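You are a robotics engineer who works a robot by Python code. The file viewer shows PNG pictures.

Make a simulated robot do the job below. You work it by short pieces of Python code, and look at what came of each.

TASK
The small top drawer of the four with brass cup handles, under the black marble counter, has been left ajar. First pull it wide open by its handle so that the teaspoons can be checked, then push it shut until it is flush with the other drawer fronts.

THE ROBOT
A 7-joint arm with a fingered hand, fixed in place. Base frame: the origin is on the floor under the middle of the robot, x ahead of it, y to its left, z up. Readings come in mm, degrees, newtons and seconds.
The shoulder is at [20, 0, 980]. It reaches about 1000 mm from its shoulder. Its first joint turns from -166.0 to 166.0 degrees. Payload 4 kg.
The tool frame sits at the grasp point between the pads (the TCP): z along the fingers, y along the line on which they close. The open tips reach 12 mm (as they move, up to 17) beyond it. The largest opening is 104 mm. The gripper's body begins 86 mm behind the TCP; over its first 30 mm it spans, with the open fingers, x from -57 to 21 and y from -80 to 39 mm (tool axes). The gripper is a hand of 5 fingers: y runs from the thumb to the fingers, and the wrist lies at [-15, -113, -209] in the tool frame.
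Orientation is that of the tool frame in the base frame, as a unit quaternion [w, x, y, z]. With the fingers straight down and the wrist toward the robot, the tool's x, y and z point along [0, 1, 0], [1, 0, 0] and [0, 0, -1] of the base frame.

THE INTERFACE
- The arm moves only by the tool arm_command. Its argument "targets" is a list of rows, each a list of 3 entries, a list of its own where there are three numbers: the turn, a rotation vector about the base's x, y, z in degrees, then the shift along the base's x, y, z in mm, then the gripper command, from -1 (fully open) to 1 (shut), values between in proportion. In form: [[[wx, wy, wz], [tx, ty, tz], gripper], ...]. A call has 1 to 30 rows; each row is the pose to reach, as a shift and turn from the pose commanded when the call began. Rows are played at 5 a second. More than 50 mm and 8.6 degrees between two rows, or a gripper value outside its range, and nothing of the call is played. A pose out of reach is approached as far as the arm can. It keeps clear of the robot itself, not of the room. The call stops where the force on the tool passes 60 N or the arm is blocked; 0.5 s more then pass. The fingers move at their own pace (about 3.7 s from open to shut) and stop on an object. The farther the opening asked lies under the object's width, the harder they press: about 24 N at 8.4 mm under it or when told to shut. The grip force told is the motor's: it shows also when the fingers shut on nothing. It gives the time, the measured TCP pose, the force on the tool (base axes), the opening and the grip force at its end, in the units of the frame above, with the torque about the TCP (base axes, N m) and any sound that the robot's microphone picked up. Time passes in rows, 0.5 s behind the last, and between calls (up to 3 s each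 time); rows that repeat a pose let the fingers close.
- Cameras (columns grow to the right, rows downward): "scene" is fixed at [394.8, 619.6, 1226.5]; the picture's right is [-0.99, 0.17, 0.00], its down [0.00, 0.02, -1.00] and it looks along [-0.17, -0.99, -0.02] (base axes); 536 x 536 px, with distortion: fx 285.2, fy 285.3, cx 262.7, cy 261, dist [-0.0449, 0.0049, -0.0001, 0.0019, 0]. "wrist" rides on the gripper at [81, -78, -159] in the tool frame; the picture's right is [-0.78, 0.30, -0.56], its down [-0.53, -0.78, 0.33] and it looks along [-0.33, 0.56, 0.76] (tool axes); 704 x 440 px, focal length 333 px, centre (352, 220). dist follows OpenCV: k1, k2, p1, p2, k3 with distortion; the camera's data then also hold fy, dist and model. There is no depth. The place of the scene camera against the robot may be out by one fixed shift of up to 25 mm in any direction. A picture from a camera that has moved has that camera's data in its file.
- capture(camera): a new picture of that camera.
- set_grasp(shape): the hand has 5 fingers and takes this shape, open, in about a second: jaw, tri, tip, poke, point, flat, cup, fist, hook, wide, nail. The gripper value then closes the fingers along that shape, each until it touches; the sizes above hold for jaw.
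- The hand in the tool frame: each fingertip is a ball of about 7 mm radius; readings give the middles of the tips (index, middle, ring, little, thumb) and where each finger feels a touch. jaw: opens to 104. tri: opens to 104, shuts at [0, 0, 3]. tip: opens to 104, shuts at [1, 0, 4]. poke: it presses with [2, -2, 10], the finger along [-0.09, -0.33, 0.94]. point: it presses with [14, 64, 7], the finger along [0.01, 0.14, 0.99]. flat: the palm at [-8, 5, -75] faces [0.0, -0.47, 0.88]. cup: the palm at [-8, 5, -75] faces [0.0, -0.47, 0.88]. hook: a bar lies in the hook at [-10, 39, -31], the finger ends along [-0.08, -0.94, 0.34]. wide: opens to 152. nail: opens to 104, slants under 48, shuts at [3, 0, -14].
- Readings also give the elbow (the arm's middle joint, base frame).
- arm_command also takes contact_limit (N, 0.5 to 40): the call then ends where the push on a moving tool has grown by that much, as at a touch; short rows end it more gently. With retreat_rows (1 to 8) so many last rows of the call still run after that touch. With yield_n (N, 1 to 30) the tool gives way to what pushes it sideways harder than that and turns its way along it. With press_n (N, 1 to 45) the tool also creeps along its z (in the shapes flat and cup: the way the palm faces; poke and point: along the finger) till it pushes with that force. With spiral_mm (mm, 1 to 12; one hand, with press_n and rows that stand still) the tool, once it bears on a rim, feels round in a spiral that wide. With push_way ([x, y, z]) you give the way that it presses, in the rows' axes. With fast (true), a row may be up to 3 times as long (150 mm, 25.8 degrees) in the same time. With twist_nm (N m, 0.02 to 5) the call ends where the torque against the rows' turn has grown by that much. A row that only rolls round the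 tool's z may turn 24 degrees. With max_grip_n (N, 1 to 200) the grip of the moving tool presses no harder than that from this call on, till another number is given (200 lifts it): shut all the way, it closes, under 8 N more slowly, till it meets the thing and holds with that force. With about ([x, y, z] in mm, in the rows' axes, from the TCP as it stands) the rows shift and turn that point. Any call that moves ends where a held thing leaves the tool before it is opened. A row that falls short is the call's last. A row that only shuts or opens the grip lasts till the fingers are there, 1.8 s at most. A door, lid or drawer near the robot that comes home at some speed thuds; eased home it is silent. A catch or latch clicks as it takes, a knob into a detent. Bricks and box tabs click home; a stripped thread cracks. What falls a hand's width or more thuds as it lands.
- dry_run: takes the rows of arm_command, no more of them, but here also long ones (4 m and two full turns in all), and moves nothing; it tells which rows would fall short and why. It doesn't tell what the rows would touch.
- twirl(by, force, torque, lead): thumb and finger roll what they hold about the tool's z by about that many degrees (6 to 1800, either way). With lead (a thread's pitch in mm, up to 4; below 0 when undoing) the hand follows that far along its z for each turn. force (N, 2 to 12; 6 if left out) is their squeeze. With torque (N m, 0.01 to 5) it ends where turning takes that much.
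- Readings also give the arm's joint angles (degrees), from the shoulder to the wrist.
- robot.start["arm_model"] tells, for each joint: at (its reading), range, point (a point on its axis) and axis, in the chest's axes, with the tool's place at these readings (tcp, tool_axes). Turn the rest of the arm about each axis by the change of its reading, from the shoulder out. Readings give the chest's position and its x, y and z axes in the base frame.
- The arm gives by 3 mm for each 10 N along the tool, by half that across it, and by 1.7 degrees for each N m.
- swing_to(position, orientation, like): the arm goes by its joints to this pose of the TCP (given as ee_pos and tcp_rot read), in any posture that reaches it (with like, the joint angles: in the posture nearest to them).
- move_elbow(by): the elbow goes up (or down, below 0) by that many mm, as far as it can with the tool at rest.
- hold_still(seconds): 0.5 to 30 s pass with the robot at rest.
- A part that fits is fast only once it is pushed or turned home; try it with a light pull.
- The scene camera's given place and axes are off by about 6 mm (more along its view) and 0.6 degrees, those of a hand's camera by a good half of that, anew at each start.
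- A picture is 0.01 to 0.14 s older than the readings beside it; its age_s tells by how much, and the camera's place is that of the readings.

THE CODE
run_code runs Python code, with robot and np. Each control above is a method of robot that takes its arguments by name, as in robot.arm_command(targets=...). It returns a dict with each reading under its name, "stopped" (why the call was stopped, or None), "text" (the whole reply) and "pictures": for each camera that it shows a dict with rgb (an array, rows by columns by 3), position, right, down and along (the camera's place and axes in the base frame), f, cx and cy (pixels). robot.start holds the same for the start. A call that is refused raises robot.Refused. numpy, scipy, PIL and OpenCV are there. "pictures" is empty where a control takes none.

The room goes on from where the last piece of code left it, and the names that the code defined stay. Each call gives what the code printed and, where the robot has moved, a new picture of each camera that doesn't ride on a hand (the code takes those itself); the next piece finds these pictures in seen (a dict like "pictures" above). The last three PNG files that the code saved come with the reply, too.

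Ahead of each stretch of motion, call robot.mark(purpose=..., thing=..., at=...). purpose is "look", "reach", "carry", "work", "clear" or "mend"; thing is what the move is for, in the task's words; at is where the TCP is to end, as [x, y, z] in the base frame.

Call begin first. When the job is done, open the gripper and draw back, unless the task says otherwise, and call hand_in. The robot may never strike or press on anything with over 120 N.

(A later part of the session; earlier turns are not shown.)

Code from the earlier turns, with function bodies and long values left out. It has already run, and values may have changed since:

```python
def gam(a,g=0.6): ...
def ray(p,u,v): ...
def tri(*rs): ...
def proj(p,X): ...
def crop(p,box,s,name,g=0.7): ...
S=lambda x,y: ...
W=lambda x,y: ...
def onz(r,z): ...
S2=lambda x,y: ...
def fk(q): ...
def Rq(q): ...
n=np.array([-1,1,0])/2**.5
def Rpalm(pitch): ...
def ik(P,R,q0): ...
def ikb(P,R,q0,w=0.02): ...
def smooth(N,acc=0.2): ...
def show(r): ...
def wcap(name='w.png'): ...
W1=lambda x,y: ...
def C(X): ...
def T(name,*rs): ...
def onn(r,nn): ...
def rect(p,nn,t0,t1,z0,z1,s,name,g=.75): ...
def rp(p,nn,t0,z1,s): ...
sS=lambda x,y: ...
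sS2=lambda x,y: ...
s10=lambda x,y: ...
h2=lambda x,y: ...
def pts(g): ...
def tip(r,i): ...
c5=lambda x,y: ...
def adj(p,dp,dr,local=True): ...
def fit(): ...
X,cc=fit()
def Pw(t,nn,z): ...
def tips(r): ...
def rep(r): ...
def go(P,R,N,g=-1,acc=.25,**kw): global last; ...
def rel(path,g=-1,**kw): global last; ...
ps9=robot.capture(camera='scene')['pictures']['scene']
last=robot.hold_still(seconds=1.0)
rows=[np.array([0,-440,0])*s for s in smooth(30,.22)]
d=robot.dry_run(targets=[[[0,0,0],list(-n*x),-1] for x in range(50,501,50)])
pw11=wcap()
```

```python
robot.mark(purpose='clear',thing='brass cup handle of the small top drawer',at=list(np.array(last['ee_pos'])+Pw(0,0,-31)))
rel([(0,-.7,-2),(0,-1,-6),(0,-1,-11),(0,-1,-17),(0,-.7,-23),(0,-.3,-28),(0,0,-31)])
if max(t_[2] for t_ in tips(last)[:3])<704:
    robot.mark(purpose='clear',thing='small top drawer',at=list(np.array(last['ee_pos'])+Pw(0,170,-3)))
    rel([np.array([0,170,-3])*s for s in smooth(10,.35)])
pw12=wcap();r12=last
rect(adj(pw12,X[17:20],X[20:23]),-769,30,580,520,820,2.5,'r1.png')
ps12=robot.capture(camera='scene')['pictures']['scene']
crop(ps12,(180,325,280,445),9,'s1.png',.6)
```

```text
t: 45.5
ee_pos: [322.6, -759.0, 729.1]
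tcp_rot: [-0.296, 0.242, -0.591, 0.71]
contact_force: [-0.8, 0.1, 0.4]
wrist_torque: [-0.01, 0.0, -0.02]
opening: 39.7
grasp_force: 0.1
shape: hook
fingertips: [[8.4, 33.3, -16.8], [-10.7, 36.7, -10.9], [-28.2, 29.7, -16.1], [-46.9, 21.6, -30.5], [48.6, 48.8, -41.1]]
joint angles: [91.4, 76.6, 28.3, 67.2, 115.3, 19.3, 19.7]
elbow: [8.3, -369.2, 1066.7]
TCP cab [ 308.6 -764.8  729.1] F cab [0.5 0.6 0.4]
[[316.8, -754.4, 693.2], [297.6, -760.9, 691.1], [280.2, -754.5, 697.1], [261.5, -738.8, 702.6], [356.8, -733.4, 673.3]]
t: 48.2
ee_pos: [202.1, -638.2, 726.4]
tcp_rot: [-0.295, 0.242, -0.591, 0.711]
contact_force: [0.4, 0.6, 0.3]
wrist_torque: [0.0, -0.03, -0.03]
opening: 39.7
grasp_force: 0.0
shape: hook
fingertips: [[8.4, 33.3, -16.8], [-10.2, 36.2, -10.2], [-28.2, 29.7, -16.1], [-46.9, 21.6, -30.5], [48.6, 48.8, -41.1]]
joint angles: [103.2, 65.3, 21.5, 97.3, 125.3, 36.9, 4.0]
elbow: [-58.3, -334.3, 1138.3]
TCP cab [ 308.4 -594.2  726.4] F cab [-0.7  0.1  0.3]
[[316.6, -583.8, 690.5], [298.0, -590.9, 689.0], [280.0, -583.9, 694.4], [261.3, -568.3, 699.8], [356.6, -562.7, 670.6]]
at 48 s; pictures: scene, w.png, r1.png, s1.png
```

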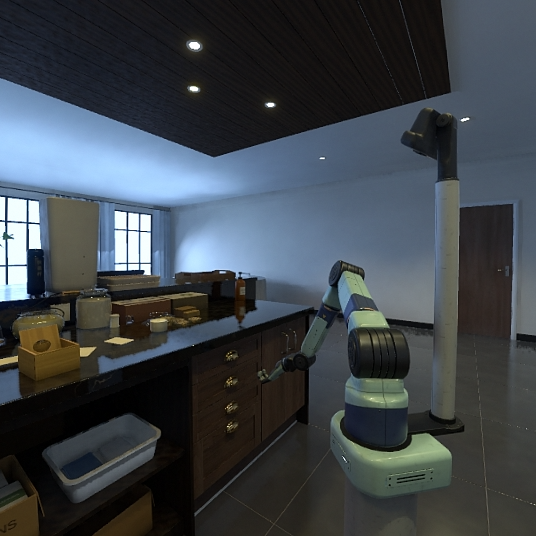

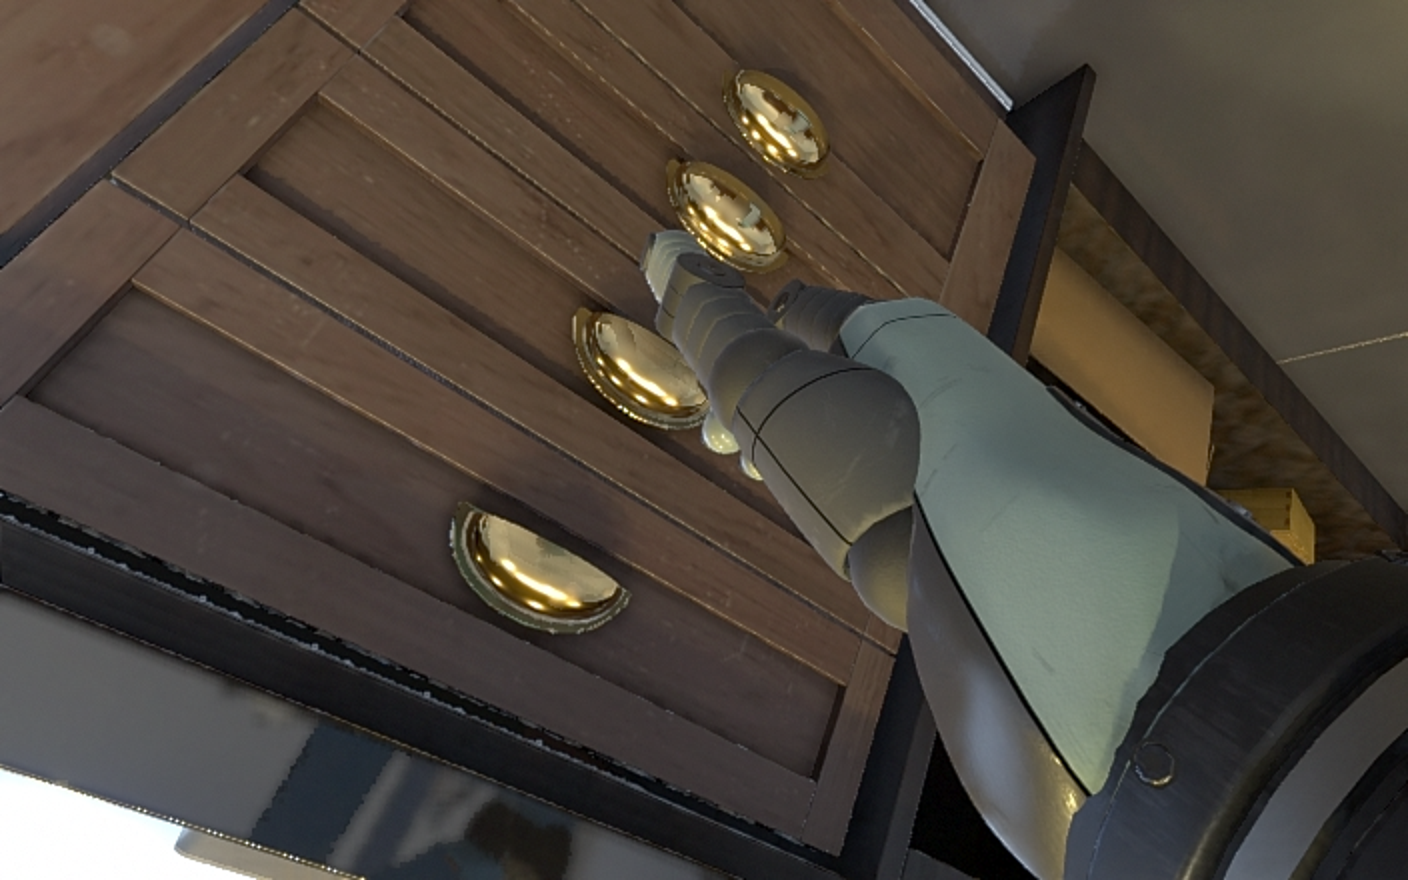

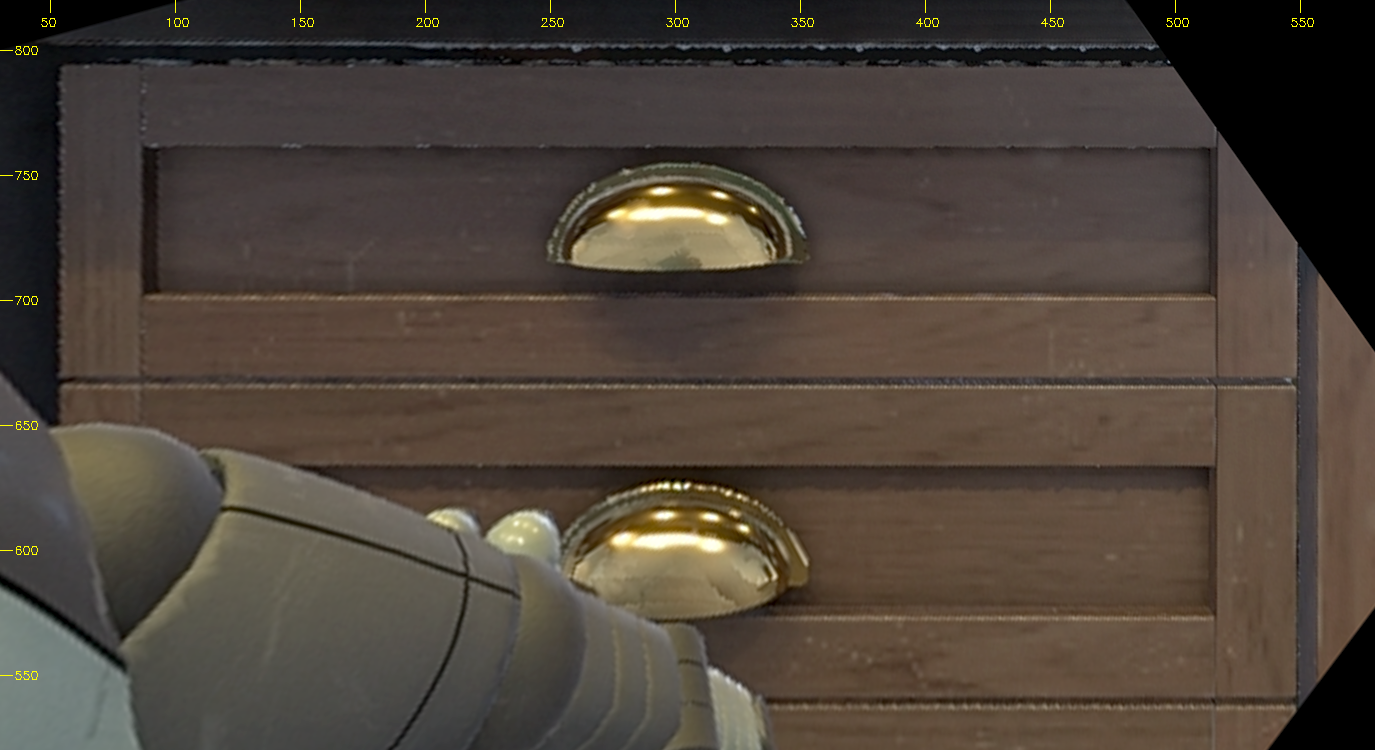

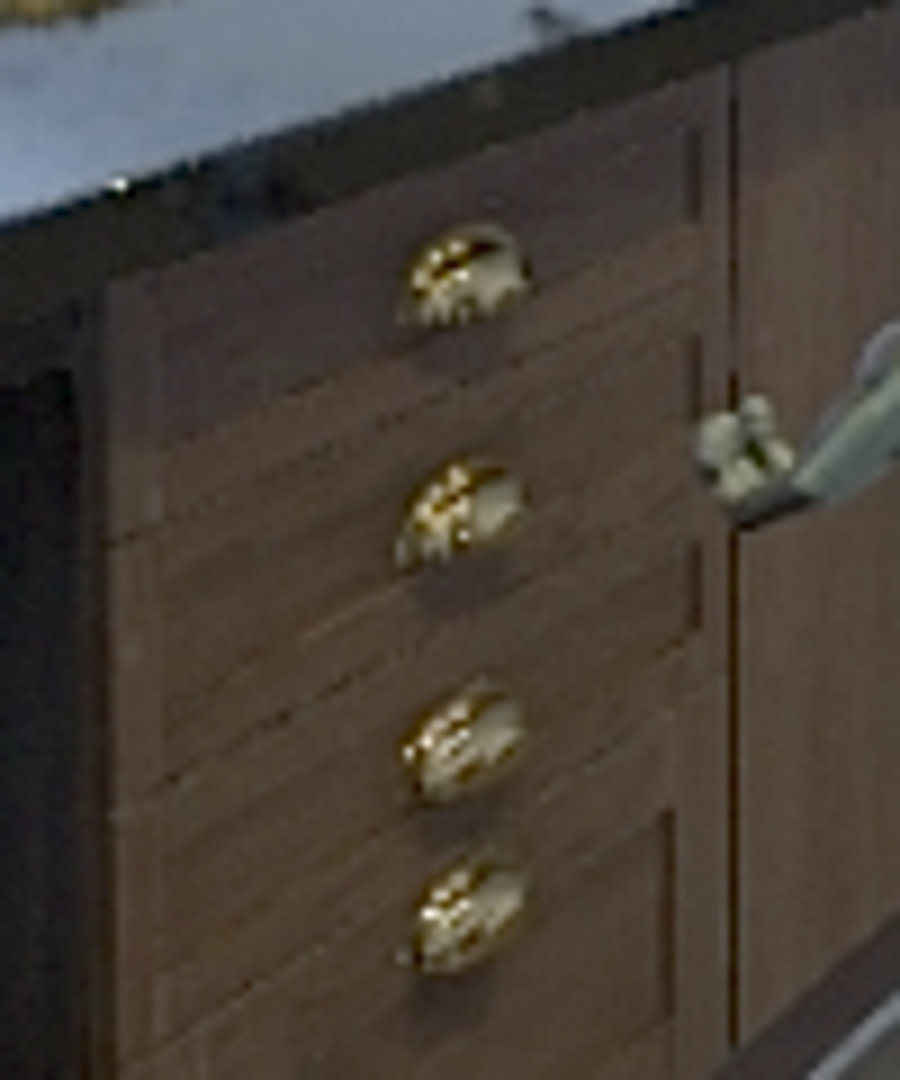

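Request:
hand_in()

```text
Handed in.
```

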